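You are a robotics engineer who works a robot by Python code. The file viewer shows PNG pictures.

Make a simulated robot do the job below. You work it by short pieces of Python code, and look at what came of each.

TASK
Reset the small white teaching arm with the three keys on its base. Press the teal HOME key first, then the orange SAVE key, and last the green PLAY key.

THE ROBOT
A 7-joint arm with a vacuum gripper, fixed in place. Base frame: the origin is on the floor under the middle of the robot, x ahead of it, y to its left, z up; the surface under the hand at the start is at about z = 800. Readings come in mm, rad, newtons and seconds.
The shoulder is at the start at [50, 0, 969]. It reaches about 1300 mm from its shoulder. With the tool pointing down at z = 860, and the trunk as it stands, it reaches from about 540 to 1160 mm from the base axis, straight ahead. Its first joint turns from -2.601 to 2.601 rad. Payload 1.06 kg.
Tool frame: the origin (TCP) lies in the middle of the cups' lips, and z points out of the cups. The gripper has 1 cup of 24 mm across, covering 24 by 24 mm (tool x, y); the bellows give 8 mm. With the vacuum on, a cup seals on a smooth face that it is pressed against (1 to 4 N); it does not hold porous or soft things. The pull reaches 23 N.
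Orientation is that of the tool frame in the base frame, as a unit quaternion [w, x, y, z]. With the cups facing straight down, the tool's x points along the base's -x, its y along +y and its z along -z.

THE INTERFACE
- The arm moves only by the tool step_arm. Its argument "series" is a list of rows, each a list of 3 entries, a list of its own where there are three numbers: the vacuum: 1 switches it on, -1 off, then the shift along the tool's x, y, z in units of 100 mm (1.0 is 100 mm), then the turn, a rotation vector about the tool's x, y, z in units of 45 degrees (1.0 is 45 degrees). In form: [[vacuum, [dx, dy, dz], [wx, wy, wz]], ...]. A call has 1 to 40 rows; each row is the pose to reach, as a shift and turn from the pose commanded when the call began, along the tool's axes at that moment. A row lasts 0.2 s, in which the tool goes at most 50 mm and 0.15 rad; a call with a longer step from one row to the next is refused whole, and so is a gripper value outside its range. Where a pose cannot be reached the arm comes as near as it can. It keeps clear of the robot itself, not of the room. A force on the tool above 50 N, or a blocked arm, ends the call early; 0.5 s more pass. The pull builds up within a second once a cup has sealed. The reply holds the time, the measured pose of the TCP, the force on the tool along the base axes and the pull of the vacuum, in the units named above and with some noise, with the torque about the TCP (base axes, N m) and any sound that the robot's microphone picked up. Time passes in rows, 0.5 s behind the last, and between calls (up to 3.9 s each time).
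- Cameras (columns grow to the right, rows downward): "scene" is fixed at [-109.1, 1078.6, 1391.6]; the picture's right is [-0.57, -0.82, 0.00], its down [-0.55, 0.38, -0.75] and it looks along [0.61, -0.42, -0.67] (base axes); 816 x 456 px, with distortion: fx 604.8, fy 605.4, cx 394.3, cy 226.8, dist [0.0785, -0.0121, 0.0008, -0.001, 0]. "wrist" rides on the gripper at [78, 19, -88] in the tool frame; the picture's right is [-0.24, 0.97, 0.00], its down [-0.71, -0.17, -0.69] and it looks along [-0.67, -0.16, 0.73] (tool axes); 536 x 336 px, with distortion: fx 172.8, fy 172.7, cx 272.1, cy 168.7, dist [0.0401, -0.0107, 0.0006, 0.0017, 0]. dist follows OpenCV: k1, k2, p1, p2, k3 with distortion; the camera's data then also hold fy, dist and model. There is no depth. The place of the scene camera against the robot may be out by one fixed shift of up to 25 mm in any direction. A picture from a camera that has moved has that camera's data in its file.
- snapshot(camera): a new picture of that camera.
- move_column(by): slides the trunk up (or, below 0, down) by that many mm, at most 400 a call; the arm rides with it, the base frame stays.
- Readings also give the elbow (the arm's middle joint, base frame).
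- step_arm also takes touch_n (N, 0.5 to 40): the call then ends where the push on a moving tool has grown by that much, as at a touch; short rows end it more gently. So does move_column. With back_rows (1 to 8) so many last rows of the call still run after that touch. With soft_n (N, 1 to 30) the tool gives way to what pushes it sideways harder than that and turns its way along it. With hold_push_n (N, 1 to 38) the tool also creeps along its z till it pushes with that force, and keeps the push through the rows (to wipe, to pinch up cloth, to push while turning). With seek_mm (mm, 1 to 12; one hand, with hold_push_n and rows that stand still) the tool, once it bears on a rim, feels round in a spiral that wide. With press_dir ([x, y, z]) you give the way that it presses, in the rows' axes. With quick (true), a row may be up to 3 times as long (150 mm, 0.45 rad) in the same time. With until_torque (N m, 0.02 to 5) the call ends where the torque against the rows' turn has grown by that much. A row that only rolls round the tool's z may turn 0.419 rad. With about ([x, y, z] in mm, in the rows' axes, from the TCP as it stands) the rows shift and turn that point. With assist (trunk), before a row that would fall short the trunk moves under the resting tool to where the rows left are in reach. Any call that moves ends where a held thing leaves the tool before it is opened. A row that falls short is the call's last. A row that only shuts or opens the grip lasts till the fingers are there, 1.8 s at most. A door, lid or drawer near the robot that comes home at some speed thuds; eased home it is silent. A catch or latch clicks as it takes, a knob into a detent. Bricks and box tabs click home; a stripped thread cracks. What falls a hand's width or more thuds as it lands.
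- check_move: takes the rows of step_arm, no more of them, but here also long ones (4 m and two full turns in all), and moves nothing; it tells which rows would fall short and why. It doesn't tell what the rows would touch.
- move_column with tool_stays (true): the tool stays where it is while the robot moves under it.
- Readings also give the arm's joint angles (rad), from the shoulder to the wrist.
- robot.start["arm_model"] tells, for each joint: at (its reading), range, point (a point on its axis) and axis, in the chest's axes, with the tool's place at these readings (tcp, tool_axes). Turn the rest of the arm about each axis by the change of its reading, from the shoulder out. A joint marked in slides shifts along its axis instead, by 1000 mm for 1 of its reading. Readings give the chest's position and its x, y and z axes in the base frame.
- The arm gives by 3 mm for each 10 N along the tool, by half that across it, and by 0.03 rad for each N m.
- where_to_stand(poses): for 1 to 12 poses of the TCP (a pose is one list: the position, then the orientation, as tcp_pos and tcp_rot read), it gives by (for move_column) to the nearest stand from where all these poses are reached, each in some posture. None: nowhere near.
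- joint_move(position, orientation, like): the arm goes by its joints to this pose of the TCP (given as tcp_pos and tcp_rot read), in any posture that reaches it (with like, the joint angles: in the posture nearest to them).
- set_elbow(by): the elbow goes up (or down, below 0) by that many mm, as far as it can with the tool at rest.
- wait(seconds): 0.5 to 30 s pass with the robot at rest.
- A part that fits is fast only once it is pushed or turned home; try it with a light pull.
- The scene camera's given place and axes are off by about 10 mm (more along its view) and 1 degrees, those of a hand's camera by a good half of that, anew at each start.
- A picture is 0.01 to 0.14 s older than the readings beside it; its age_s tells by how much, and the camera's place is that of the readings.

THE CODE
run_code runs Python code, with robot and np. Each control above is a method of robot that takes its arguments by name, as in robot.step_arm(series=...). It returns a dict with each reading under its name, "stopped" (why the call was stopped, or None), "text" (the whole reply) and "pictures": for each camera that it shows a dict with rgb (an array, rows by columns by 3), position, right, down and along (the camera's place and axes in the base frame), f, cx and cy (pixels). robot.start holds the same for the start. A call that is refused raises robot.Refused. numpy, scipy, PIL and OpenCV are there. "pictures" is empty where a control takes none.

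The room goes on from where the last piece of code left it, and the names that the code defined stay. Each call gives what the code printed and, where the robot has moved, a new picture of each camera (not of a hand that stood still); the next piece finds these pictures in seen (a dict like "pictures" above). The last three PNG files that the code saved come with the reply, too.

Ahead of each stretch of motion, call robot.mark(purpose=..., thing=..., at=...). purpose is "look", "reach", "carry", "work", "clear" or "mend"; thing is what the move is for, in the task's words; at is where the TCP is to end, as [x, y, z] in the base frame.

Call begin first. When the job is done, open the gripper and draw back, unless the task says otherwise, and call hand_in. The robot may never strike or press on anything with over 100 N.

Request:
begin()

```text
The code runs in /workdir/runs/start0.
clock: 0.0
tcp_pos: [394.6, 631.1, 1055.8]
tcp_rot: [0.0, 0.001, 1.0, 0.0]
wrist_force: [0.2, 0.1, 0.2]
ft_torque: [0.0, -0.01, -0.04]
pull: 0.1
joint angles: [-1.072, 1.943, 0.136, 0.154, 0.0, -1.943, 1.073]
elbow: [348.6, 549.6, 1213.5]
trunk travel left (down, up): [-464.0, 246.0]
chest position: [-0.9, 0.9, 968.8]
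chest axes: [[1.0, -0.0004, 0.0], [0.0004, 1.0, -0.0002], [0.0, 0.0002, 1.0]]
at 0 s; pictures: scene, wrist
```

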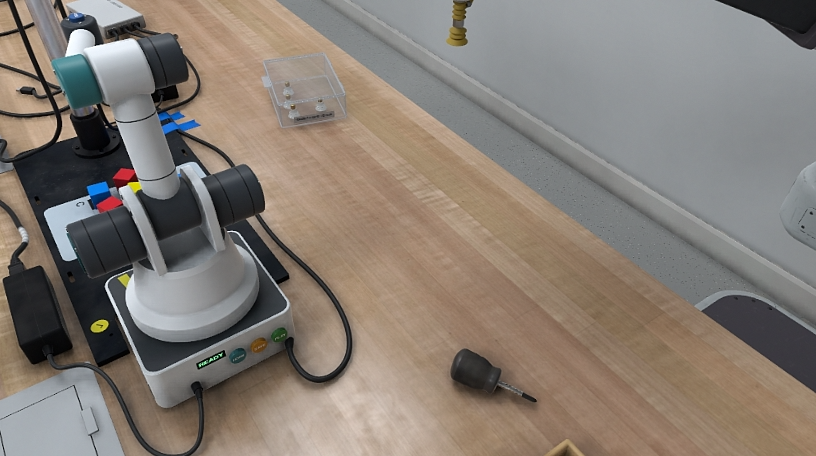

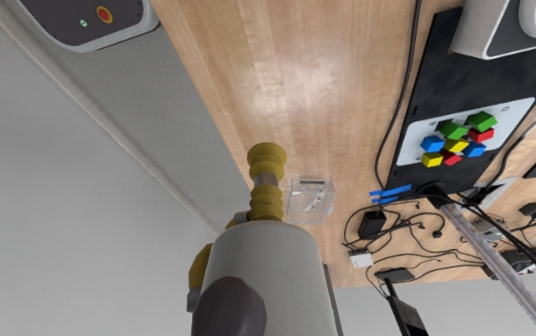

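```python
from PIL import Image
import cv2
s=robot.start
for k,v in s.items():
    if k not in('pictures',): print(k,v)
for c,p in s['pictures'].items():
    print(c,{k:v for k,v in p.items() if k!='rgb'})
im=s['pictures']['scene']['rgb']
Image.fromarray(im[270:430,130:370]).resize((1440,960),Image.BICUBIC).save('a.png')
Image.fromarray(im).resize((1632,912),Image.BICUBIC).save('b.png')
Image.fromarray(s['pictures']['wrist']['rgb']).resize((1608,1008),Image.BICUBIC).save('c.png')
```

```text
stopped None
text clock: 0.0
tcp_pos: [394.6, 631.1, 1055.8]
tcp_rot: [0.0, 0.001, 1.0, 0.0]
wrist_force: [0.2, 0.1, 0.2]
ft_torque: [0.0, -0.01, -0.04]
pull: 0.1
joint angles: [-1.072, 1.943, 0.136, 0.154, 0.0, -1.943, 1.073]
elbow: [348.6, 549.6, 1213.5]
trunk travel left (down, up): [-464.0, 246.0]
chest position: [-0.9, 0.9, 968.8]
chest axes: [[1.0, -0.0004, 0.0], [0.0004, 1.0, -0.0002], [0.0, 0.0002, 1.0]]
clock 0.0
tcp_pos [394.6, 631.1, 1055.8]
tcp_rot [0.0, 0.001, 1.0, 0.0]
wrist_force [0.2, 0.1, 0.2]
ft_torque [0.0, -0.01, -0.04]
pull 0.1
joint angles [-1.072, 1.943, 0.136, 0.154, 0.0, -1.943, 1.073]
elbow [348.6, 549.6, 1213.5]
trunk travel left (down, up) [-464.0, 246.0]
chest position [-0.9, 0.9, 968.8]
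chest axes [[1.0, -0.0004, 0.0], [0.0004, 1.0, -0.0002], [0.0, 0.0002, 1.0]]
arm_model {'at': [-1.07216, 1.94273, 0.13683, 0.15429, 0.0, -1.94273, 1.0725], 'range': [[-2.56563, 2.56563], [0.66323, 2.40855], [0.0, 0.31416], [0.0, 0.31416], [-2.86234, 2.86234], [-2.00713, 2.00713], [-3.00197, 3.00197]], 'point': [[50.0, -0.1, -129.9], [50.0, -0.2, 0.1], [271.4, 406.4, 180.7], [349.1, 549.0, 244.1], [349.1, 549.0, 244.1], [393.7, 630.8, 280.4], [393.7, 630.8, 215.4]], 'axis': [[0.0, 0.0002, -1.0], [0.8782, -0.4783, -0.0001], [0.4456, 0.8181, 0.3635], [0.4456, 0.8181, 0.3635], [0.4456, 0.8181, 0.3635], [0.8782, -0.4783, -0.0001], [0.0, 0.0002, -1.0]], 'slides': [False, False, True, True, False, False, False], 'tcp': [393.7, 630.8, 87.4], 'tool_axes': [[-1.0, 0.0004, 0.0], [0.0004, 1.0, 0.0002], [0.0, 0.0002, -1.0]]}
scene {'position': array([-109.1, 1078.6, 1391.6]), 'right': array([-0.569 , -0.8223,  0.    ]), 'down': array([-0.5484,  0.3795, -0.7451]), 'along': array([ 0.6127, -0.424 , -0.6669]), 'f': 604.8, 'cx': 394.3, 'cy': 226.8, 'fy': 605.4, 'dist': array([ 0.0785, -0.0121,  0.0008, -0.001 ,  0.    ]), 'model': 'radial', 'age_s': 0.093}
wrist {'position': array([ 316.6,  649.7, 1143.7]), 'right': array([ 2.363e-01,  9.717e-01, -3.000e-04]), 'down': array([ 0.7072, -0.1718,  0.6858]), 'along': array([ 0.6663, -0.1623, -0.7279]), 'f': 172.8, 'cx': 272.1, 'cy': 168.7, 'fy': 172.7, 'dist': array([ 0.0401, -0.0107,  0.0006,  0.0017,  0.    ]), 'model': 'radial', 'age_s': 0.032}
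at 0 s; pictures: a.png, b.png, c.png
```

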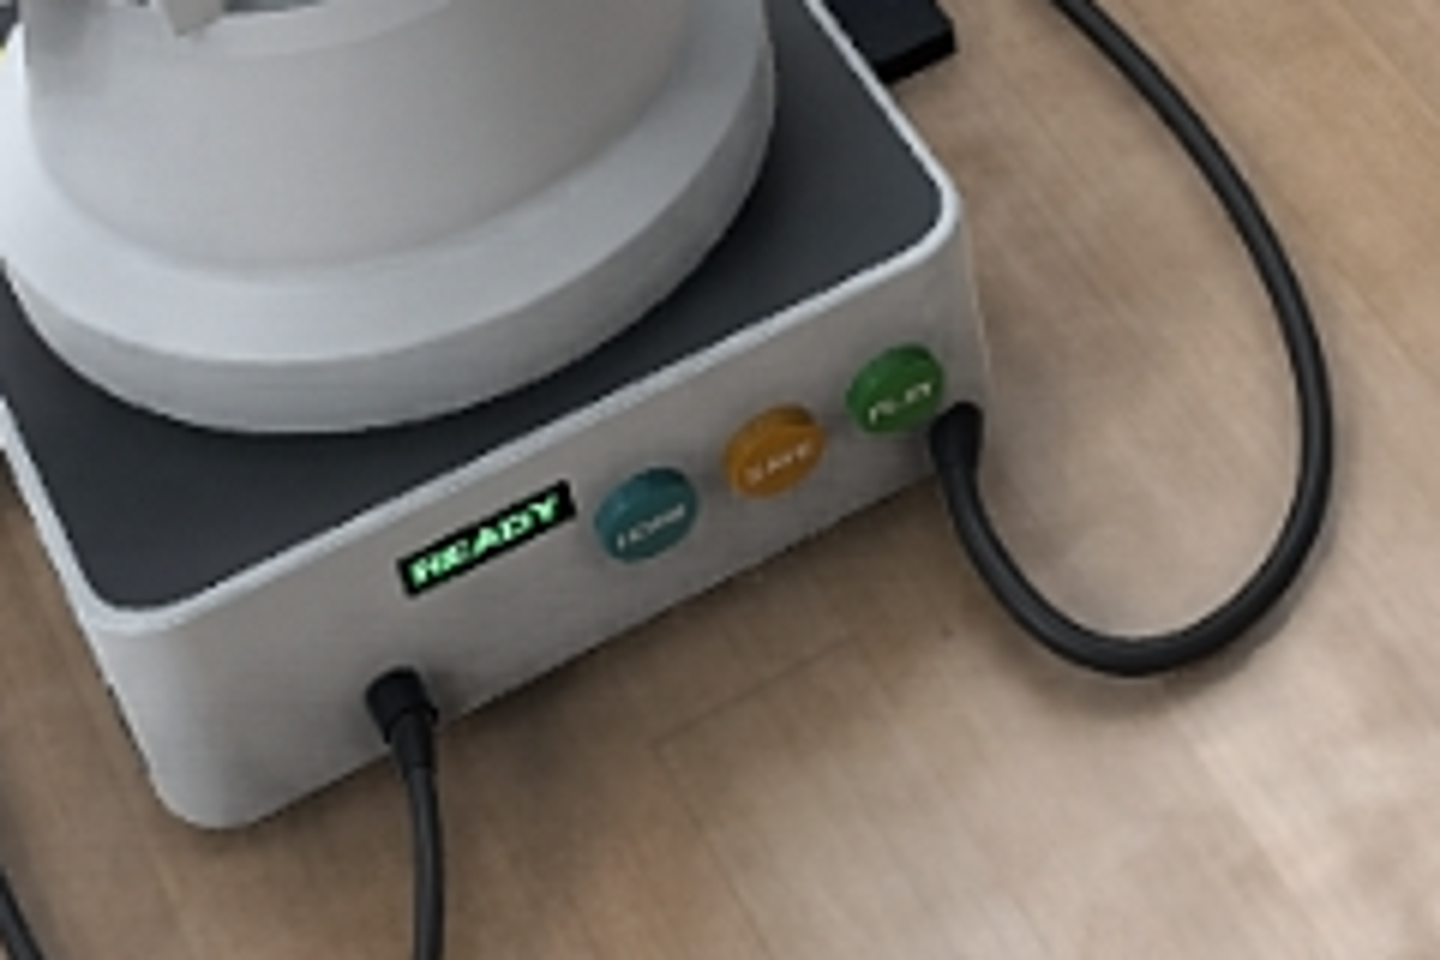

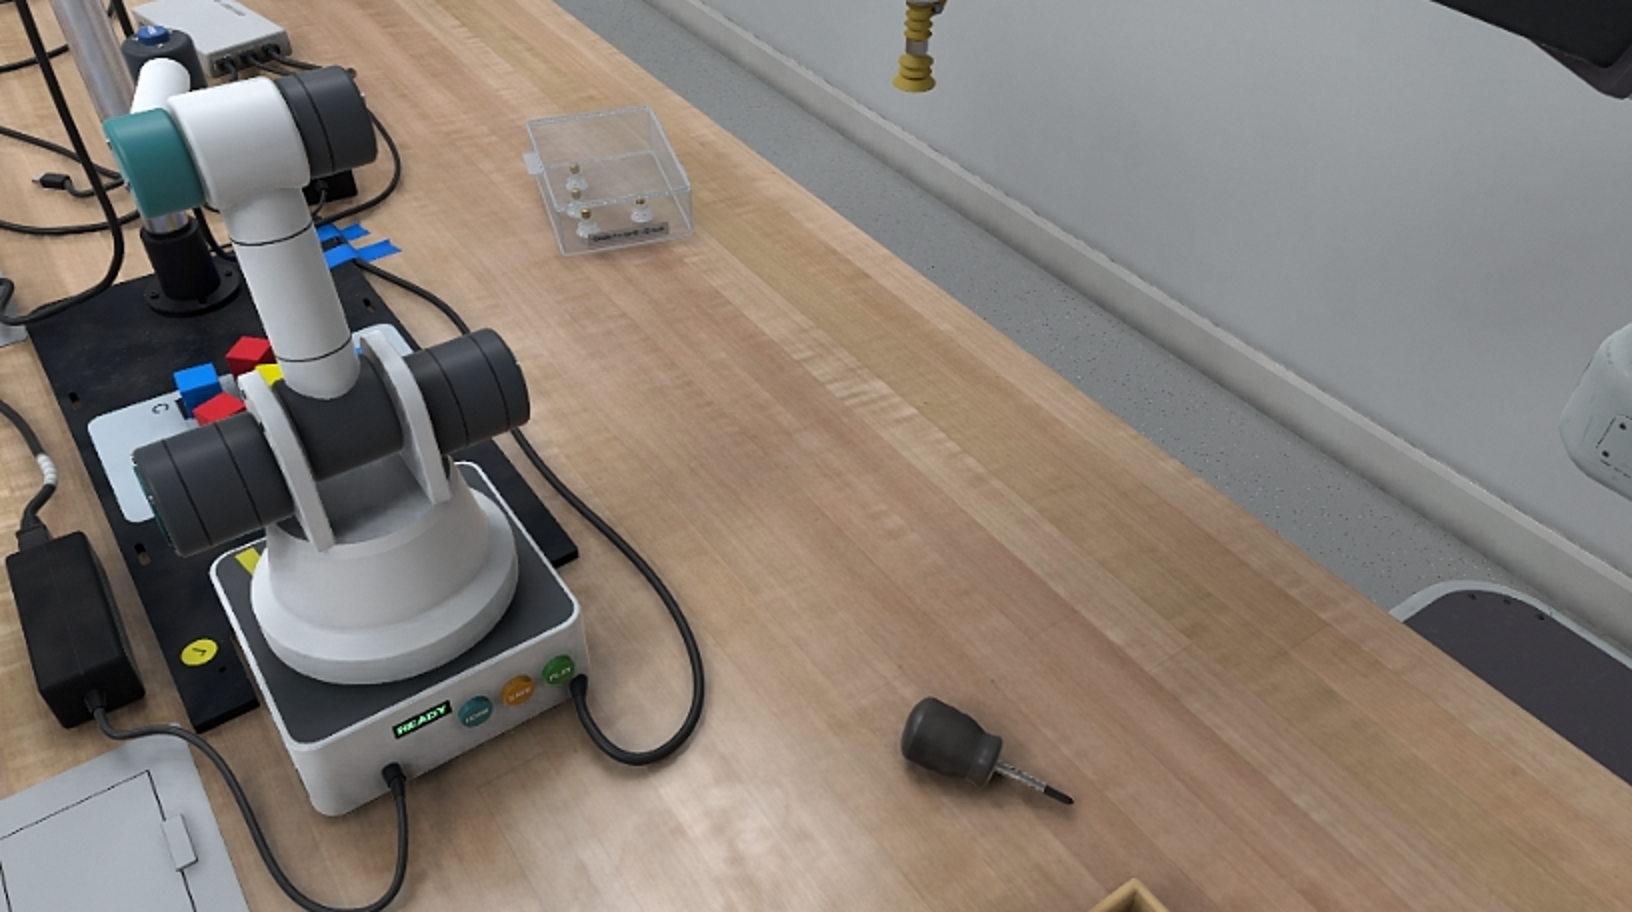

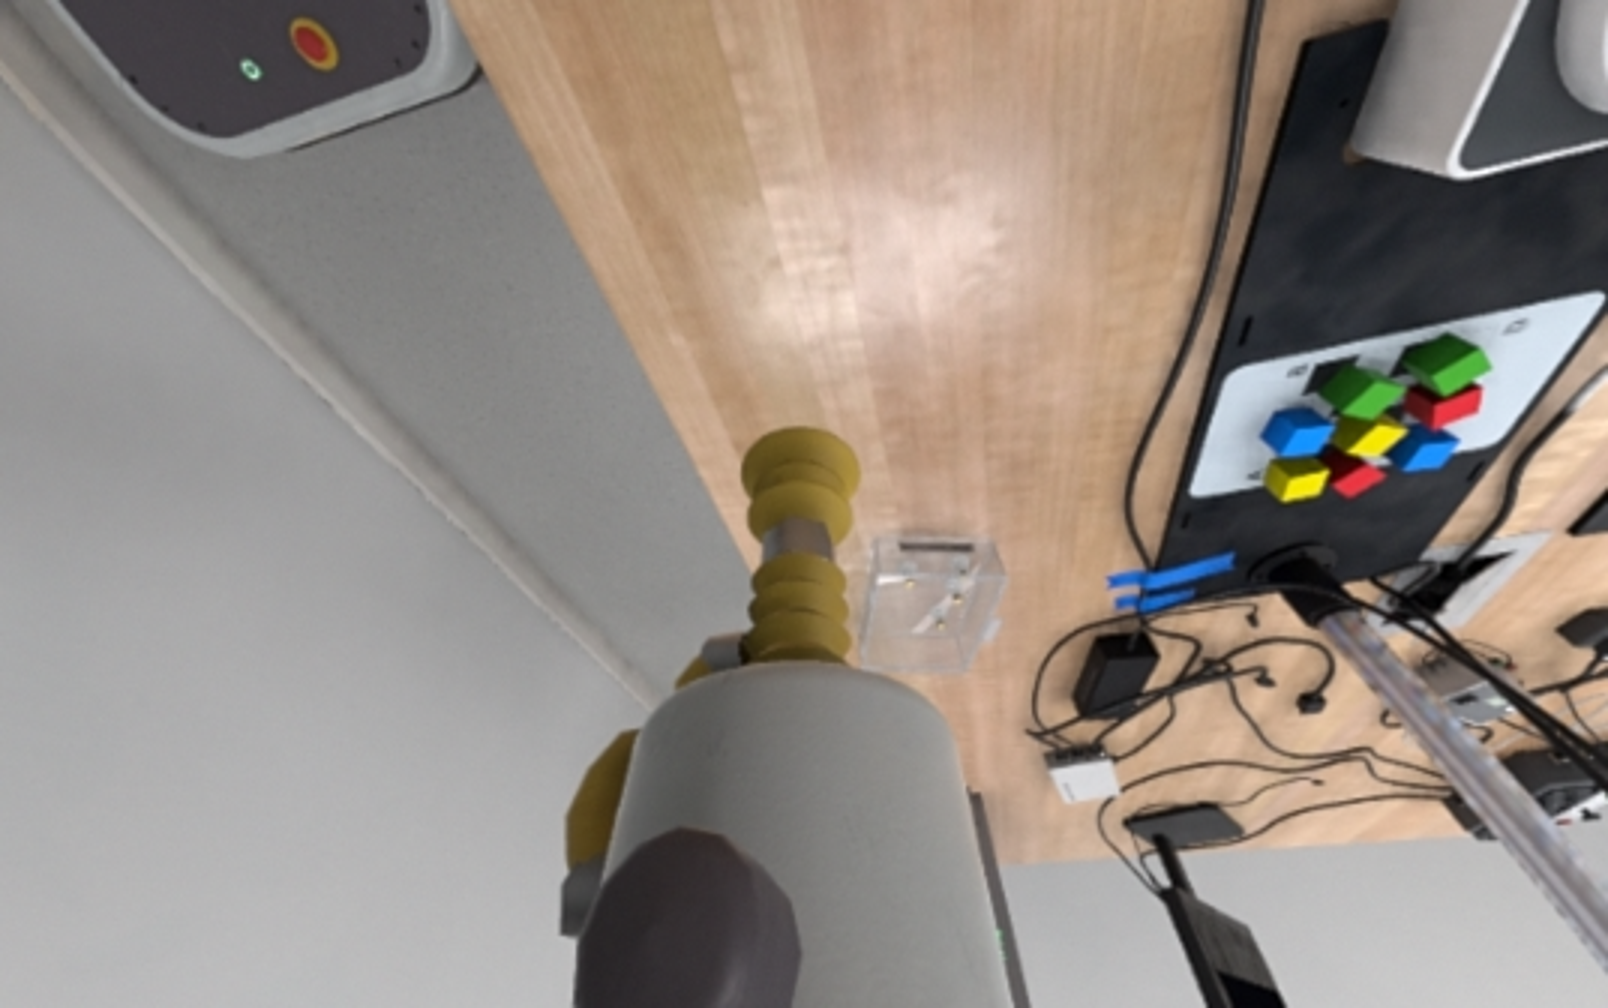

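```python
from scipy.spatial.transform import Rotation as Rot
np.set_printoptions(precision=3,suppress=True,linewidth=150)
def Kof(p): return np.array([[p['f'],0,p['cx']],[0,p['fy'],p['cy']],[0,0,1.]])
def Rof(p): return np.array([p['right'],p['down'],p['along']]).T
def ray(p,u,v):
    x=cv2.undistortPoints(np.array([[[u,v]]],float),Kof(p),np.array(p['dist'],float))[0,0]
    d=Rof(p)@np.array([x[0],x[1],1]); return np.array(p['position'],float),d/np.linalg.norm(d)
def onz(p,u,v,z):
    o,d=ray(p,u,v); return o+d*(z-o[2])/d[2]
def proj(p,P):
    P=np.atleast_2d(np.array(P,float)); X=(P-p['position'])@Rof(p)
    return cv2.projectPoints(X,np.zeros(3),np.zeros(3),Kof(p),np.array(p['dist'],float))[0][:,0]
def tri(rs):
    A=np.zeros((3,3));b=np.zeros(3)
    for o,d in rs:
        M=np.eye(3)-np.outer(d,d);A+=M;b+=M@o
    P=np.linalg.solve(A,b)
    return P,[np.linalg.norm(np.cross(P-o,d)) for o,d in rs]
S0=s['pictures']['scene'];W0=s['pictures']['wrist']
print('tcp in scene',proj(S0,s['tcp_pos']),'wrist',proj(W0,s['tcp_pos']))
def A(x,y): return (130+(x+.5)/6-.5,270+(y+.5)/6-.5)
def B(x,y): return ((x+.5)/2-.5,(y+.5)/2-.5)
def C(x,y): return ((x+.5)/3-.5,(y+.5)/3-.5)
for n,pt in dict(bl=(250,822),bm=(620,636),br=(930,482)).items(): print(n,onz(S0,*A(*pt),800))
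for n,pt in dict(home=(648,520),save=(777,457),play=(898,394),topl=(170,622),topr=(925,262)).items():
    print(n,[onz(S0,*A(*pt),z) for z in (830,840,850,860,870)])
# common features
for n,(a,b) in dict(tape1=((401,248),(1108,581)),tape2=((368,231),(1117,603)),platecorner=((577,549),(1303,42)),basetop=((470,463),(1455,176))).items():
    print(n,tri([ray(S0,*B(*a)),ray(W0,*C(*b))]), onz(S0,*B(*a),800),onz(W0,*C(*b),800))
for n,pt in dict(screwh=(940,745),screwtip=(1072,801),box=(1135,880),cab1=(640,760),cab2=(700,680),edge1=(560,5),edge2=(1632,790),cab3=(400,880)).items(): print(n,onz(S0,*B(*pt),800))
```

```text
tcp in scene [[462.794  61.701]] wrist [[272.658 165.906]]
bl [ 331.715 1068.248  800.   ]
bm [330.115 998.507 800.   ]
br [328.356 934.457 800.   ]
home [array([328.497, 988.273, 830.   ]), array([320.705, 989.882, 840.   ]), array([312.913, 991.49 , 850.   ]), array([305.121, 993.099, 860.   ]), array([297.329, 994.707, 870.   ])]
save [array([327.928, 962.695, 830.   ]), array([320.146, 964.759, 840.   ]), array([312.364, 966.823, 850.   ]), array([304.582, 968.887, 860.   ]), array([296.8  , 970.951, 870.   ])]
play [array([328.233, 937.43 , 830.   ]), array([320.446, 939.944, 840.   ]), array([312.659, 942.457, 850.   ]), array([304.871, 944.971, 860.   ]), array([297.084, 947.485, 870.   ])]
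topl [array([ 357.264, 1066.753,  830.   ]), array([ 348.96 , 1066.963,  840.   ]), array([ 340.656, 1067.174,  850.   ]), array([ 332.352, 1067.385,  860.   ]), array([ 324.047, 1067.596,  870.   ])]
topr [array([354.755, 918.335, 830.   ]), array([346.495, 921.189, 840.   ]), array([338.236, 924.042, 850.   ]), array([329.976, 926.896, 860.   ]), array([321.717, 929.75 , 870.   ])]
tape1 (array([807.063, 840.196, 815.222]), [np.float64(14.208130596524219), np.float64(14.20813059652434)]) [859.012 830.567 800.   ] [804.196 840.36  800.   ]
tape2 (array([848.759, 853.779, 815.156]), [np.float64(14.122838355846316), np.float64(14.122838355846536)]) [902.538 844.262 800.   ] [846.282 854.403 800.   ]
platecorner (array([396.552, 874.935, 820.97 ]), [np.float64(18.273959605907788), np.float64(18.27395960590792)]) [436.983 874.063 800.   ] [386.021 873.49  800.   ]
basetop (array([450.158, 918.298, 876.163]), [np.float64(15.60600596068115), np.float64(15.60600596068101)]) [557.831 897.642 800.   ] [468.995 975.181 800.   ]
screwh [178.779 773.697 800.   ]
screwtip [110.155 737.104 800.   ]
box [ 58.713 743.221 800.   ]
cab1 [268.325 920.516 800.   ]
cab2 [296.741 863.279 800.   ]
edge1 [1272.554  463.74   800.   ]
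edge2 [-52.051 480.364 800.   ]
cab3 [ 276.847 1057.35   800.   ]
at 0 s; pictures: none, as the robot has not moved
```

```python
from PIL import ImageDraw
def snap(cam,n=4):
    ps=[robot.snapshot(camera=cam)['pictures'][cam] for _ in range(n)]
    p=dict(ps[-1]); p['rgb']=np.mean([q['rgb'].astype(float) for q in ps],0).round().astype(np.uint8)
    for k in('position','right','down','along'): p[k]=np.mean([q[k] for q in ps],0)
    return p
def crop(p,x0,y0,x1,y1,k,name,pts=None,grid=10,gain=1.0):
    a=np.clip(p['rgb'][y0:y1,x0:x1].astype(float)*gain,0,255).astype(np.uint8)
    I=Image.fromarray(a).resize(((x1-x0)*k,(y1-y0)*k),Image.BICUBIC);D=ImageDraw.Draw(I)
    for x in range((x0//grid+1)*grid,x1,grid):
        X=(x-x0+.5)*k;D.line([X,0,X,8],fill='red');D.text((X+2,8),str(x),fill='red')
        for y in range((y0//grid+1)*grid,y1,grid):
            Y=(y-y0+.5)*k;D.ellipse([X-1,Y-1,X+1,Y+1],fill='red')
    for y in range((y0//grid+1)*grid,y1,grid):
        Y=(y-y0+.5)*k;D.line([0,Y,8,Y],fill='red');D.text((10,Y-5),str(y),fill='red')
    if pts is not None:
        for u,v in pts:
            X=(u-x0+.5)*k;Y=(v-y0+.5)*k;D.ellipse([X-1.5,Y-1.5,X+1.5,Y+1.5],fill='magenta')
    I.save(name)
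S0=snap('scene');W0=snap('wrist')
crop(S0,425,0,495,60,14,'a.png')
crop(W0,225,125,345,235,9,'b.png')
crop(W0,356,0,536,220,5,'c.png')
```

```text
at 0 s; pictures: a.png, b.png, c.png
```

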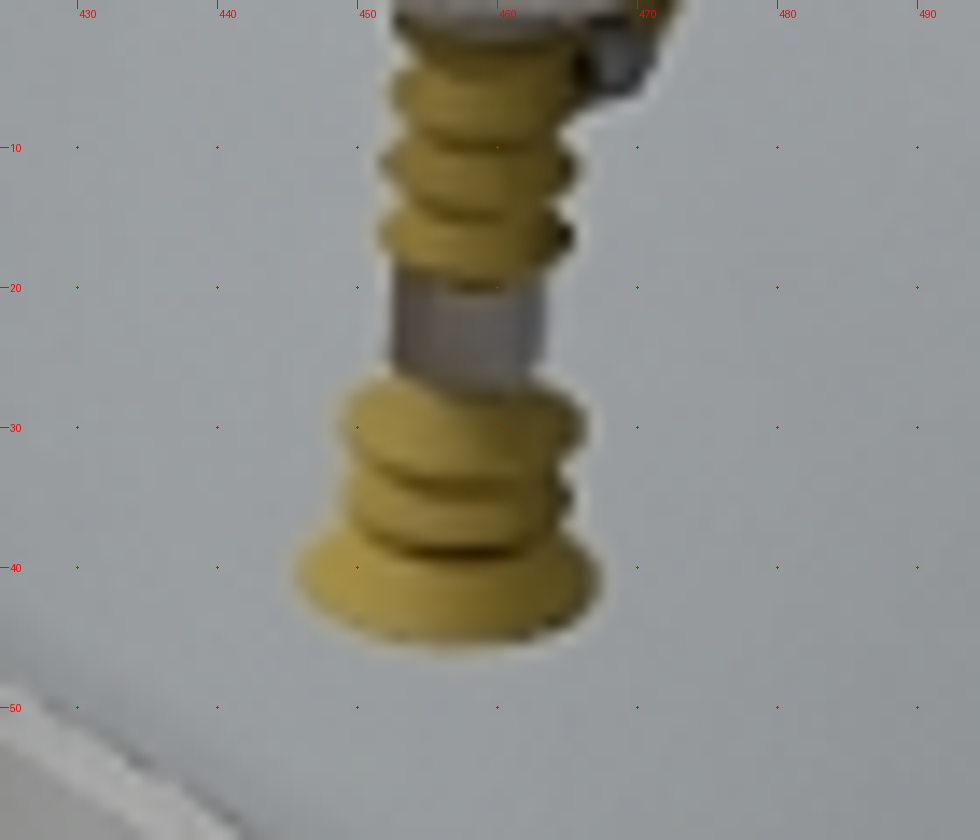

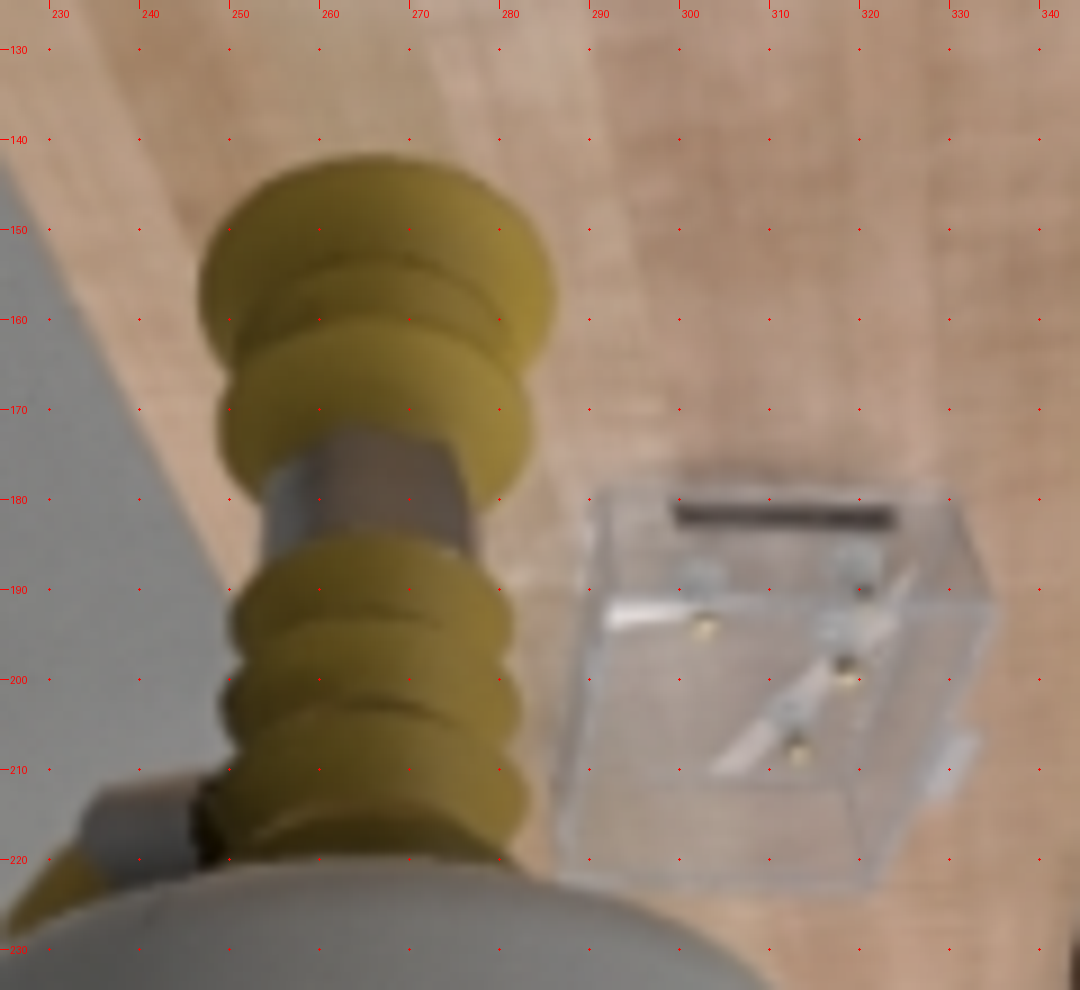

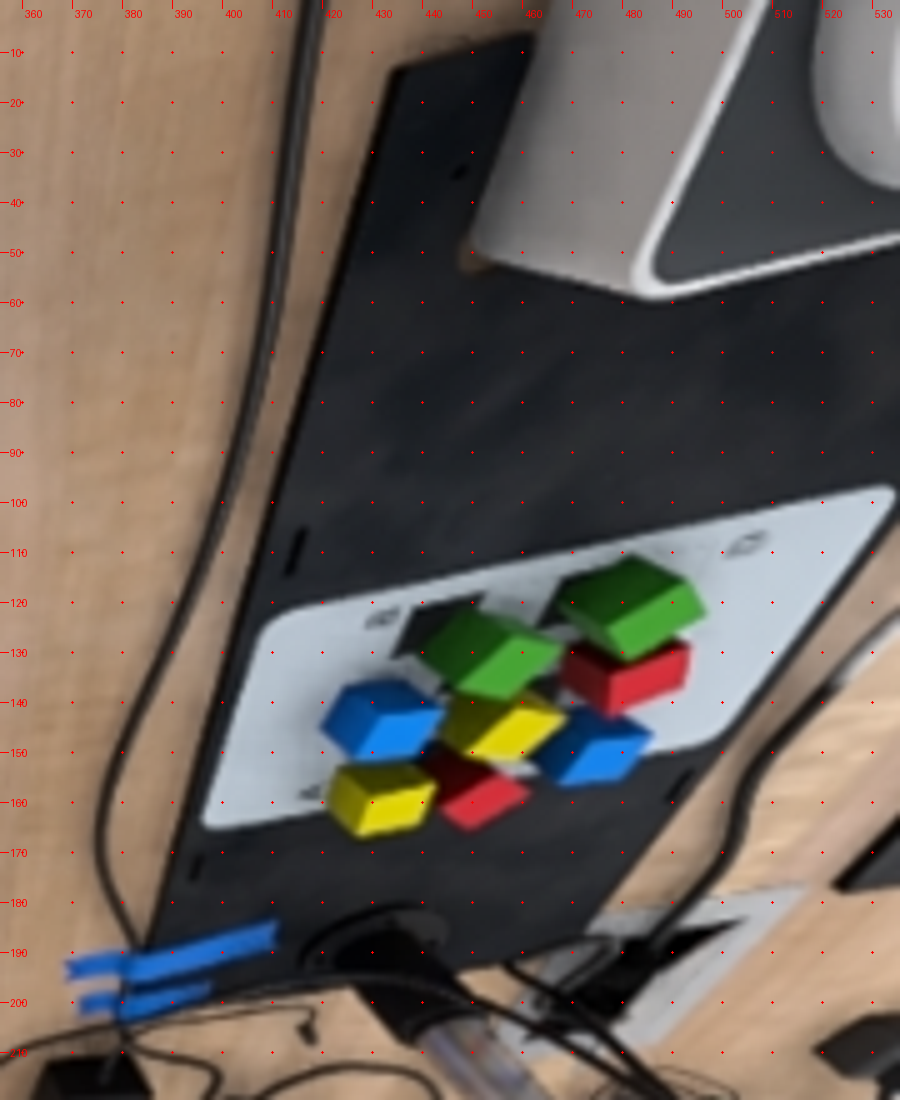

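```python
crop(S0,140,40,360,150,7,'a.png')
crop(S0,20,150,300,300,5,'b.png')
crop(S0,140,290,320,420,8,'c.png',gain=1.2)
```

```text
at 0 s; pictures: a.png, b.png, c.png
```

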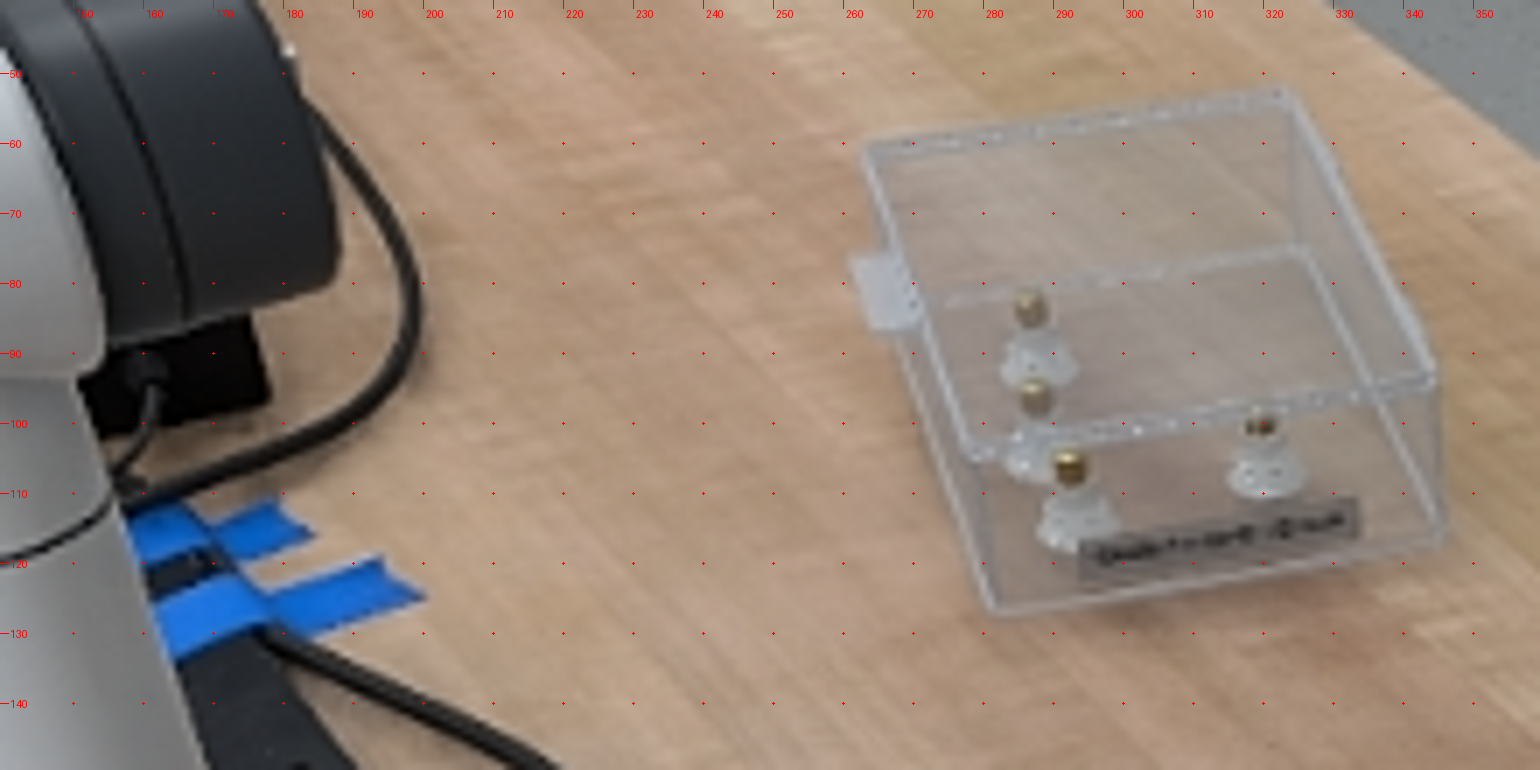

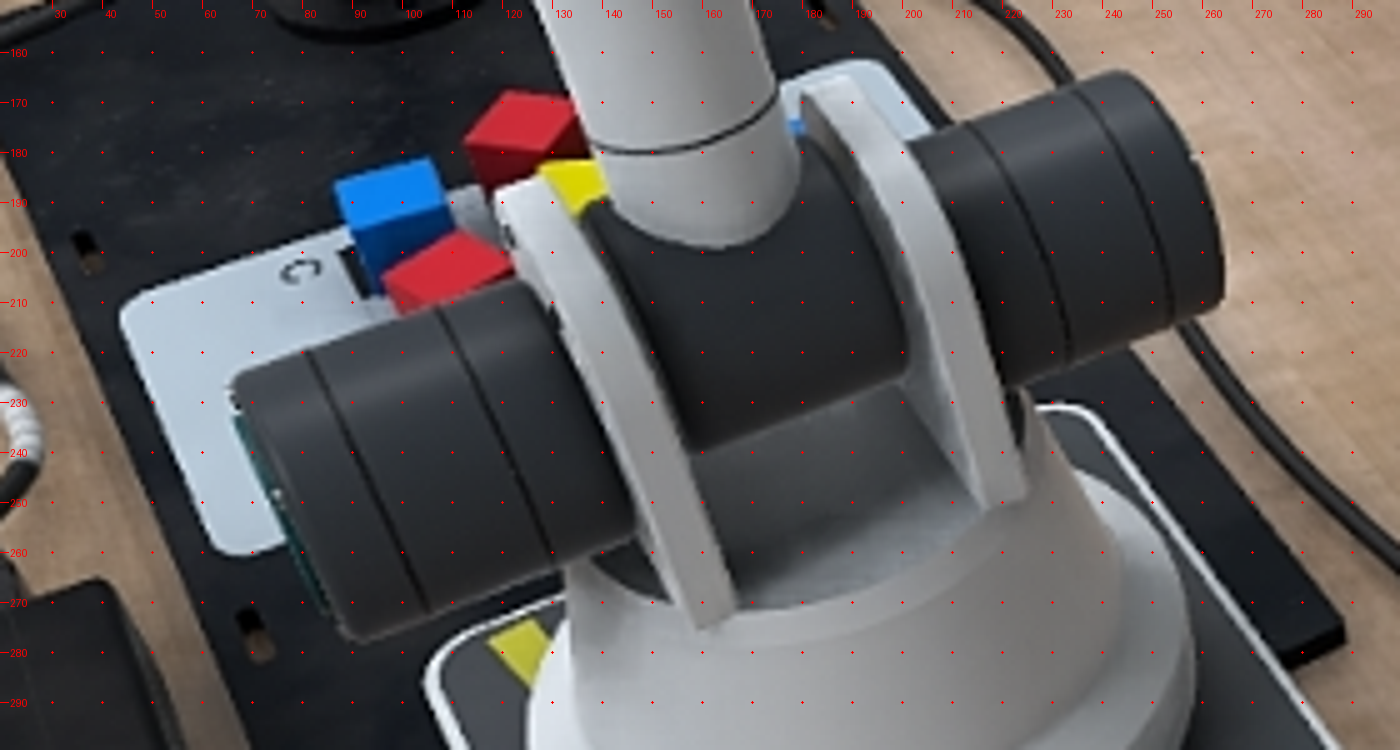

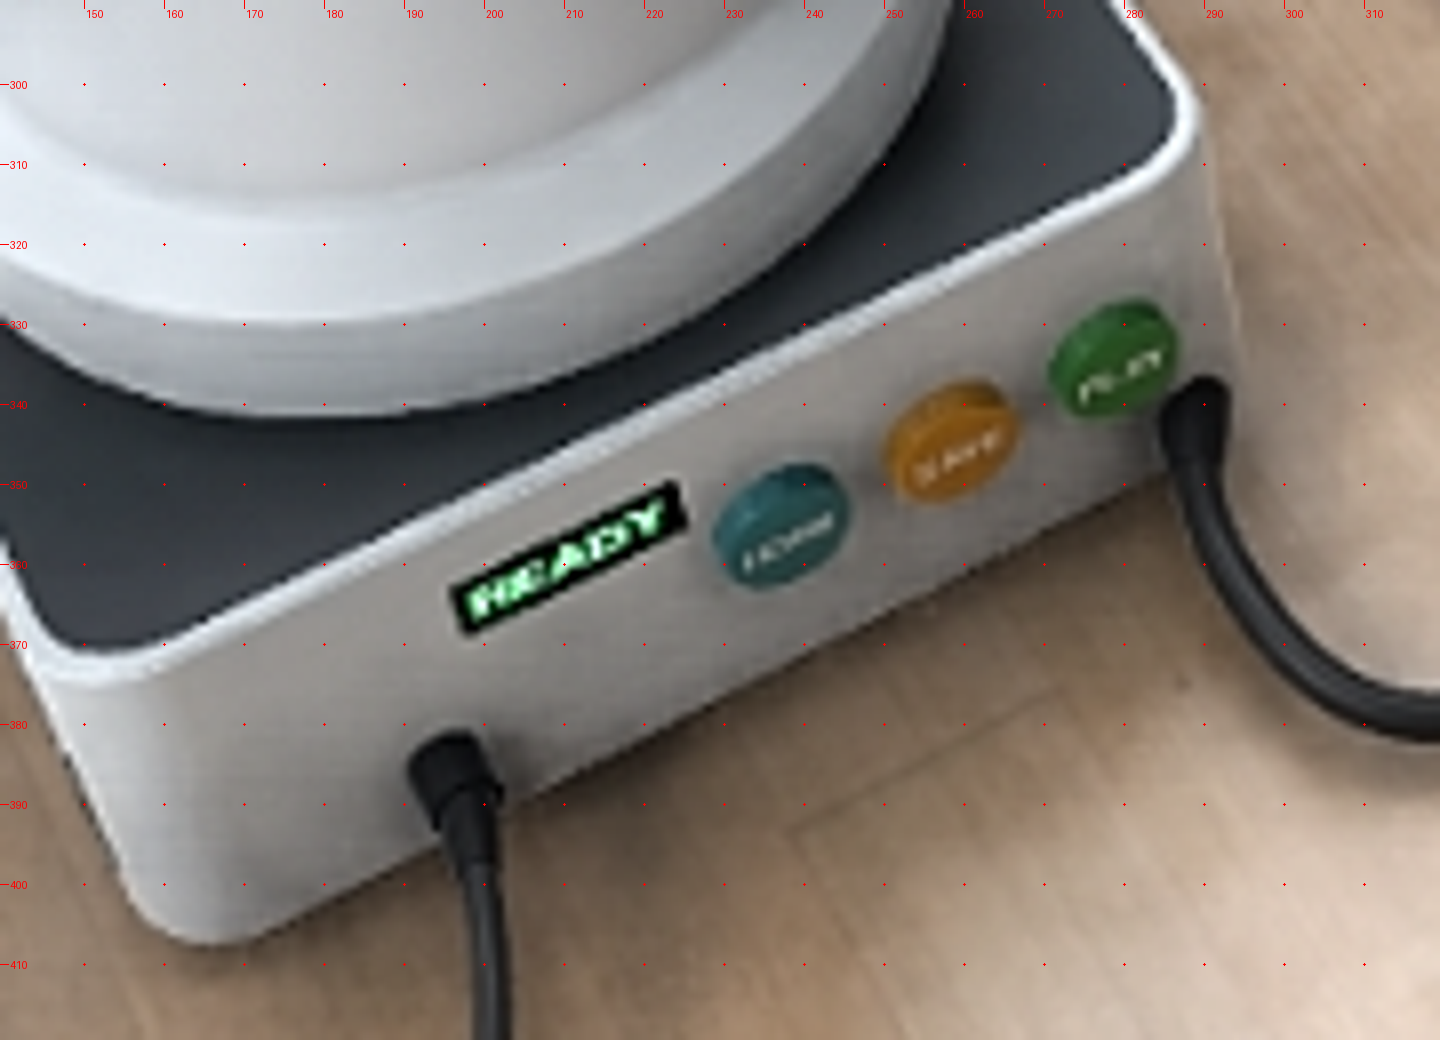

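```python
from scipy.optimize import least_squares
def corr(p,x):
    q=dict(p);R=Rof(p);U,_,Vt=np.linalg.svd(R);R=U@Vt
    q['position']=np.array(p['position'])+R@x[:3];R2=R@Rot.from_rotvec(x[3:6]).as_matrix()
    q['right'],q['down'],q['along']=R2.T;return q
views={'S':S0,'W0':W0}
obs={ # name: {view:(u,v)}
 'tape1a':{'S':(200.5,124.7),'W0':(368.3,191.7)},
 'tape1b':{'S':(194,119),'W0':(369,196)},
 'tape2a':{'S':(184.7,116),'W0':(371,199)},
 'plate':{'S':(288.3,274),'W0':(434,13.7)},
 'n1':{'S':(319.7,99.5),'W0':(302.7,193.7)},
 'n2':{'S':(292.3,106),'W0':(320.7,191)},
 'n3':{'S':(287.5,96.2),'W0':(318.5,199)},
 'n4':{'S':(286.7,83.5),'W0':(313,207.8)},
 'bx1':{'S':(263,60.3),'W0':(321.7,223.5)},
 'bx2':{'S':(278,104.5),'W0':(335,191.7)},
 'bx3':{'S':(281.5,127),'W0':(330.5,179)},
 'bx4':{'S':(345.7,116.7),'W0':(291,178.5)},
 'bx5':{'S':(323.7,52.7),'W0':(286.5,222)},
 'blue':{'S':(97.5,188),'W0':(474.7,151.5)},
 'red':{'S':(125,173.5),'W0':(452.5,160)},
 'matC':{'S':(44,211),'W0':(498.5,147.5)},
 'matD':{'S':(64,259.7),'W0':(534,97.7)},
 'matA':{'S':(194,161.7),'W0':(396.5,164.7)},
 'slot':{'S':(37,199.7),'W0':(491.5,156.7)},
 'basetop':{'S':(235.5,231.7),'W0':(485.3,56.3)},
}
known=[('S',np.array(s['tcp_pos']),(456.5,41.0),0.7),('W0',np.array(s['tcp_pos']),(266.4,157.5),1.5)]
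ontable=['tape1a','tape1b','tape2a','bx3','bx4']
def solve(verbose=True):
    names=list(obs)
    P0=[tri([ray(views[v],*uv) for v,uv in obs[n].items()])[0] for n in names]
    def cams(x): return {v:corr(p,x[:6] if v[0]=='S' else x[6:12]) for v,p in views.items()}
    def f(x):
        cs=cams(x);r=[x[:3]/[16,16,20],x[3:6]/0.014,x[6:9]/[5,5,7],x[9:12]/0.008,[(x[12]-800)/5]]
        for i,n in enumerate(names):
            P=x[13+3*i:16+3*i]
            for v,uv in obs[n].items(): r.append((proj(cs[v],P)[0]-uv)/0.6)
            if n in ontable: r.append([(P[2]-x[12]-.5)/1.0])
        for v,P,uv,sg in known: r.append((proj(cs[v],P)[0]-uv)/sg)
        return np.concatenate(r)
    o=least_squares(f,np.concatenate([np.zeros(12),[800],np.ravel(P0)]),x_scale='jac',loss='soft_l1',f_scale=2)
    x=o.x;sd=np.sqrt(np.diag(np.linalg.inv(o.jac.T@o.jac)));cs=cams(x)
    pts={n:x[13+3*i:16+3*i] for i,n in enumerate(names)}
    if verbose:
        print('cost',o.cost,'\n',x[:13],'\n',sd[:13])
        for i,n in enumerate(names): print(n,pts[n],sd[13+3*i:16+3*i],[np.round(proj(cs[v],pts[n])[0]-uv,1) for v,uv in obs[n].items()])
        for v,P,uv,sg in known: print(v,proj(cs[v],P)[0]-uv)
    return x,cs,pts
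x,cs,pts=solve()
Sc=cs['S'];zt=x[12]
b1=onz(Sc,175,405,zt);b2=onz(Sc,283,350.3,zt);print(b1,b2)
def onplane(p,u,v,P,n):
    o,d=ray(p,u,v);return o+d*((P-o)@n)/(d@n)
e=(b1-b2)/np.linalg.norm(b1-b2);nin=np.cross(e,[0,0,1]);print(nin)
keyS=dict(home=(238,357),save=(259.3,346.3),play=(279.6,336))
for k,uv in keyS.items(): print(k,onplane(Sc,*uv,b1-nin*4,nin))
print('top',onplane(Sc,170,368.7,b1,nin),onplane(Sc,280,313.5,b1,nin))
print('plug',onplane(Sc,289.5,340,b1,nin),onplane(Sc,195,384.5,b1,nin))
```

```text
cost 16.184384807916608 
 [ 10.468  27.214   5.279   0.005  -0.     -0.01    3.614   5.134   9.622   0.001   0.004   0.01  799.034] 
 [ 7.24   8.153 14.015  0.008  0.009  0.008  1.252  1.29   5.986  0.007  0.007  0.008  4.535]
tape1a [806.539 840.338 799.24 ] [8.905 5.451 4.627] [array([ 0.1, -0.3]), array([ 0.2, -0.2])]
tape1b [828.8   843.562 799.657] [9.356 5.565 4.636] [array([-0.1, -0. ]), array([-0.2, -0.2])]
tape2a [847.694 852.818 799.35 ] [9.757 5.744 4.647] [array([ 0. , -0.2]), array([ 0.2, -0.2])]
plate [399.71  878.785 799.523] [4.634 5.614 5.529] [array([0.8, 0.5]), array([0.7, 0.9])]
n1 [738.486 644.009 819.876] [8.86  3.836 5.475] [array([-0.2, -0.3]), array([-0.2, -0.6])]
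n2 [741.06  696.163 821.352] [8.256 3.826 4.984] [array([0.1, 0.1]), array([0.1, 0.2])]
n3 [776.84  687.403 821.084] [9.15  4.018 5.254] [array([-0., -0.]), array([-0. , -0.1])]
n4 [819.624 667.298 820.792] [10.454  4.303  5.729] [array([-0. , -0.1]), array([-0. , -0.1])]
bx1 [871.399 685.534 849.606] [11.209  4.566  5.438] [array([-0. , -0.1]), array([-0. , -0.2])]
bx2 [722.845 729.568 844.006] [7.517 3.87  4.385] [array([-0., -0.]), array([-0., -0.])]
bx3 [722.353 729.116 799.681] [7.124 4.012 4.597] [array([0.1, 0.3]), array([0. , 0.5])]
bx4 [691.008 619.57  799.701] [6.571 3.525 4.617] [array([-0. ,  0.3]), array([-0.1,  0.3])]
bx5 [840.766 575.202 847.72 ] [12.966  5.36   6.826] [array([0.1, 0.2]), array([0.1, 0.4])]
blue [ 676.921 1033.316  827.198] [7.57  7.97  4.804] [array([0.1, 0.3]), array([0.2, 0.6])]
red [686.991 992.352 830.483] [7.483 7.326 4.645] [array([-0.1, -0.1]), array([-0.1, -0.2])]
matC [ 698.006 1105.297  804.645] [8.278 9.139 5.278] [array([-0.1, -0.3]), array([-0.2, -0.6])]
matD [ 581.5   1105.707  802.973] [6.998 9.151 5.437] [array([0.3, 0.4]), array([0.3, 0.8])]
matA [698.894 891.47  805.268] [7.376 5.833 4.783] [array([-0.1, -0.2]), array([-0.1, -0.3])]
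slot [ 729.556 1107.802  804.261] [8.695 9.198 5.283] [array([0., 0.]), array([0. , 0.1])]
basetop [450.958 920.865 858.256] [4.805 6.213 4.589] [array([-0.7, -0.8]), array([-0.6, -1.2])]
S [-0.184  0.12 ]
W0 [-0.288  0.272]
[ 296.892 1062.188  799.034] [296.28  938.734 799.034]
[ 1.    -0.005  0.   ]
home [292.532 989.525 829.843]
save [292.411 965.102 830.169]
play [292.291 940.971 830.672]
top [ 296.853 1054.3    856.238] [296.26  934.789 860.574]
plug [296.233 929.189 810.901] [ 296.771 1037.688  815.143]
at 0 s; pictures: none, as the robot has not moved
```

```python
print('side motor',onplane(Sc,255,190,np.array([375,0,0]),np.array([1,0,0])))
print('elbow',onplane(Sc,125,70,np.array([0,995,0]),np.array([0,1,0])),[onplane(Sc,180,58,np.array([xx,0,0]),np.array([1,0,0])) for xx in (330,360,390)])
print('wood box',[onz(Sc,567,440,z) for z in (820,850,880)]); print('screwdriver',onz(Sc,472,368,815))
def Rq(q): return Rot.from_quat([q[1],q[2],q[3],q[0]])
def Qr(R): q=R.as_quat(); return [q[3],q[0],q[1],q[2]]
def toolR(th,roll):
    th=np.radians(th);z=np.array([np.cos(th),0,-np.sin(th)]);up=np.array([np.sin(th),0,np.cos(th)])
    r=np.radians(roll);xx=np.cos(r)*np.array([0,-1,0])+np.sin(r)*up
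    return Rot.from_matrix(np.array([xx,np.cross(z,xx),z]).T)
RP=toolR(20,35)
cmdP=np.array(s['tcp_pos']);cmdR=Rq(s['tcp_rot'])
def rows(poses):
    return [[-1,(cmdR.inv().apply(P-cmdP)/100).tolist(),((cmdR.inv()*R).as_rotvec()/(np.pi/4)).tolist()] for P,R in poses]
def ease(n):
    t=np.arange(1,n+1)/n; return t-0.6*np.sin(2*np.pi*t)/(2*np.pi)
P1=np.array([215,965,885.]);Pm=np.array([255,800,1010.])
dR=(cmdR.inv()*RP).as_rotvec();print(np.linalg.norm(dR))
poses=[((1-t)**2*cmdP+2*t*(1-t)*Pm+t*t*P1,cmdR*Rot.from_rotvec(dR*t)) for t in ease(26)]
for P,R in poses[1::3]: print(P,'wrist',P+R.apply([0,0,-193]),'cam',P+R.apply([78,19,-88]))
print(robot.check_move(series=rows(poses+[(np.array([292,989.5,828.]),RP),(np.array([292,941,828.]),RP)]))['text'])
```

```text
side motor [375.    911.204 968.351]
elbow [ 396.194  995.    1119.262] [array([ 330.   ,  964.744, 1149.758]), array([ 360.   ,  957.3  , 1135.436]), array([ 390.   ,  949.855, 1121.114])]
wood box [array([ 31.515, 762.59 , 820.   ]), array([ 22.848, 779.867, 850.   ]), array([ 14.181, 797.145, 880.   ])]
screwdriver [148.293 783.278 815.   ]
2.3673690013193727
[ 385.619  642.09  1052.735] wrist [ 381.131  650.127 1245.515] cam [ 304.624  660.111 1138.198]
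[ 366.894  665.859 1045.523] wrist [ 351.125  690.198 1236.331] cam [ 279.809  680.45  1125.475]
[ 338.372  704.691 1032.016] wrist [ 300.251  751.481 1215.337] cam [ 243.099  711.028 1103.233]
[ 303.151  758.465 1009.753] wrist [ 228.824  825.093 1174.935] cam [ 201.118  748.984 1070.485]
[269.262 819.483 979.43 ] wrist [ 152.439  889.598 1116.124] cam [ 167.087  788.504 1032.245]
[243.536 876.424 946.221] wrist [  92.353  930.832 1053.146] cam [148.536 825.321 996.744]
[227.719 920.057 917.529] wrist [  57.357  951.4   1002.637] cam [142.351 855.603 969.941]
[219.435 947.809 897.801] wrist [ 41.135 960.524 970.577] cam [141.628 876.485 953.009]
[215. 965. 885.] wrist [ 33.639 965.    951.01 ] cam [142.286 890.208 942.513]
would fall short: row 9, 10, 11, 15, 16, 17, 18, 19, 20, 21, 22, 23, 24, 25, 26, 27, 28 (row 9: joint 6 at its end (1 is at the shoulder); short by 21.0 mm and 0.122 rad; another posture of the arm reaches the last pose; with assist the robot looks for a place from which the rows are in reach)
at 0 s; pictures: scene, wrist
```

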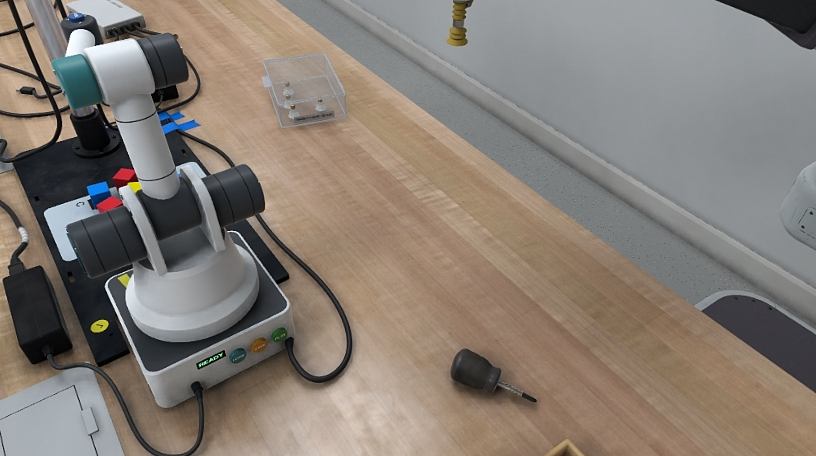

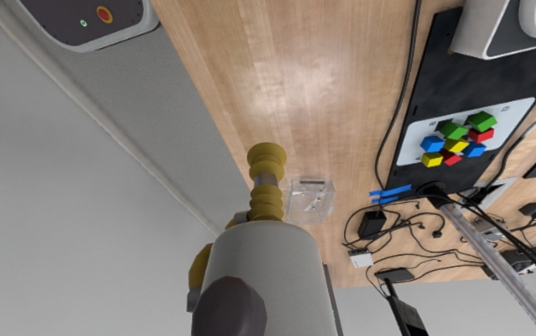

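```python
poses=[((1-t)**2*cmdP+2*t*(1-t)*Pm+t*t*P1,toolR(90-70*t,-90+125*t)) for t in ease(27)]
for P,R in poses[2::3]: print(P,'wrist',P+R.apply([0,0,-193]),'cam',P+R.apply([78,19,-88]))
print(max((a[1].inv()*b[1]).magnitude() for a,b in zip(poses,poses[1:])))
print(robot.check_move(series=rows(poses+[(np.array([292,989.5,828.]),RP),(np.array([292,941,828.]),RP)]))['text'])
print(robot.where_to_stand(poses=[[292,989.5,828.]+Qr(RP),[292,941,828.]+Qr(RP),list(P1)+Qr(RP)])['text'])
```

```text
[ 380.962  647.889 1051.049] wrist [ 369.243  647.889 1243.693] cam [ 296.167  658.331 1134.053]
[ 360.449  674.335 1042.757] wrist [ 330.348  674.335 1233.396] cam [ 267.491  671.068 1117.17 ]
[ 330.88   715.519 1027.867] wrist [ 272.701  715.519 1211.889] cam [ 231.405  691.192 1088.711]
[ 296.519  769.539 1004.651] wrist [ 203.467  769.539 1173.738] cam [ 198.503  720.354 1051.157]
[264.831 828.45  974.516] wrist [ 137.767  828.45  1119.788] cam [ 176.533  759.039 1014.197]
[241.307 882.046 942.683] wrist [  88.281  882.046 1060.293] cam [163.022 802.989 985.234]
[226.891 922.637 915.744] wrist [  58.045  922.637 1009.231] cam [153.487 842.697 964.842]
[219.225 948.58  897.236] wrist [ 42.207 948.58  974.137] cam [146.841 871.069 951.474]
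[215. 965. 885.] wrist [ 33.639 965.    951.01 ] cam [142.286 890.208 942.513]
0.14802520038730502
every row is in reach
by: 0.0
at 0 s; pictures: scene, wrist
```

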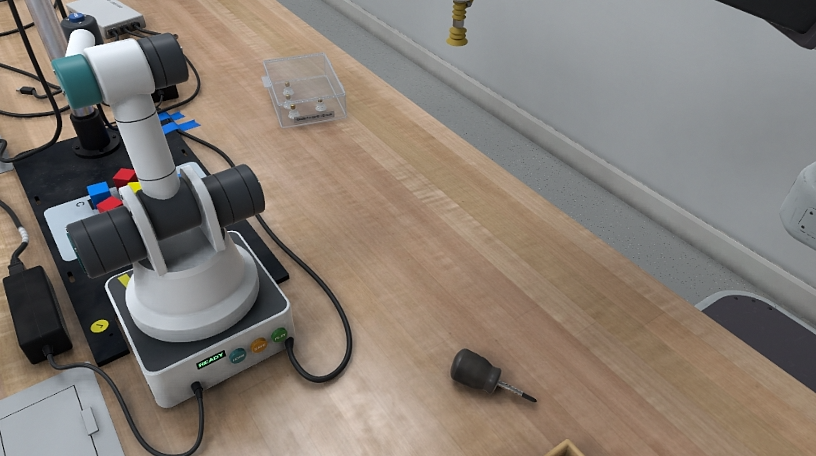

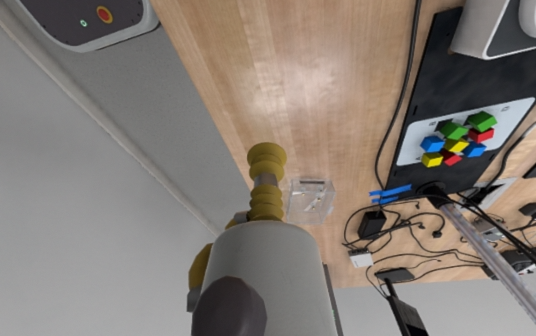

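```python
def wristcam(P,R):
    R0=Rq(s['tcp_rot']);q=dict(W0);M=(R*R0.inv()).as_matrix()
    q['position']=P+M@(W0['position']-np.array(s['tcp_pos']))
    for k in('right','down','along'): q[k]=M@W0[k]
    return q
T=[[20,780,850],[-20,780,800],[34,965,800],[-30,965,800],[110,990,800],[110,1060,800],[292,965,830]]
for P,th,ro in [([270,790,1010],75,-15),([270,790,1010],70,-10),([255,800,1010],70,0),([250,800,1010],65,0)]:
    print(P,th,ro,proj(wristcam(np.array(P,float),toolR(th,ro)),T).round().tolist(),proj(Sc,P))
```

```text
[270, 790, 1010] 75 -15 [[249.0, 189.0], [15.0, 362.0], [527.0, 104.0], [603.0, 88.0], [445.0, 133.0], [441.0, 162.0], [325.0, 158.0]] [[406.124 169.523]]
[270, 790, 1010] 70 -10 [[49.0, 289.0], [-370.0, 535.0], [535.0, 130.0], [612.0, 124.0], [449.0, 150.0], [440.0, 177.0], [326.0, 160.0]] [[406.124 169.523]]
[255, 800, 1010] 70 0 [[605.0, 30.0], [581.0, 31.0], [477.0, 158.0], [542.0, 161.0], [409.0, 166.0], [399.0, 191.0], [304.0, 162.0]] [[406.591 180.484]]
[250, 800, 1010] 65 0 [[544.0, 72.0], [430.0, 109.0], [495.0, 168.0], [567.0, 175.0], [420.0, 172.0], [408.0, 196.0], [309.0, 161.0]] [[409.556 183.081]]
at 0 s; pictures: none, as the robot has not moved
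```

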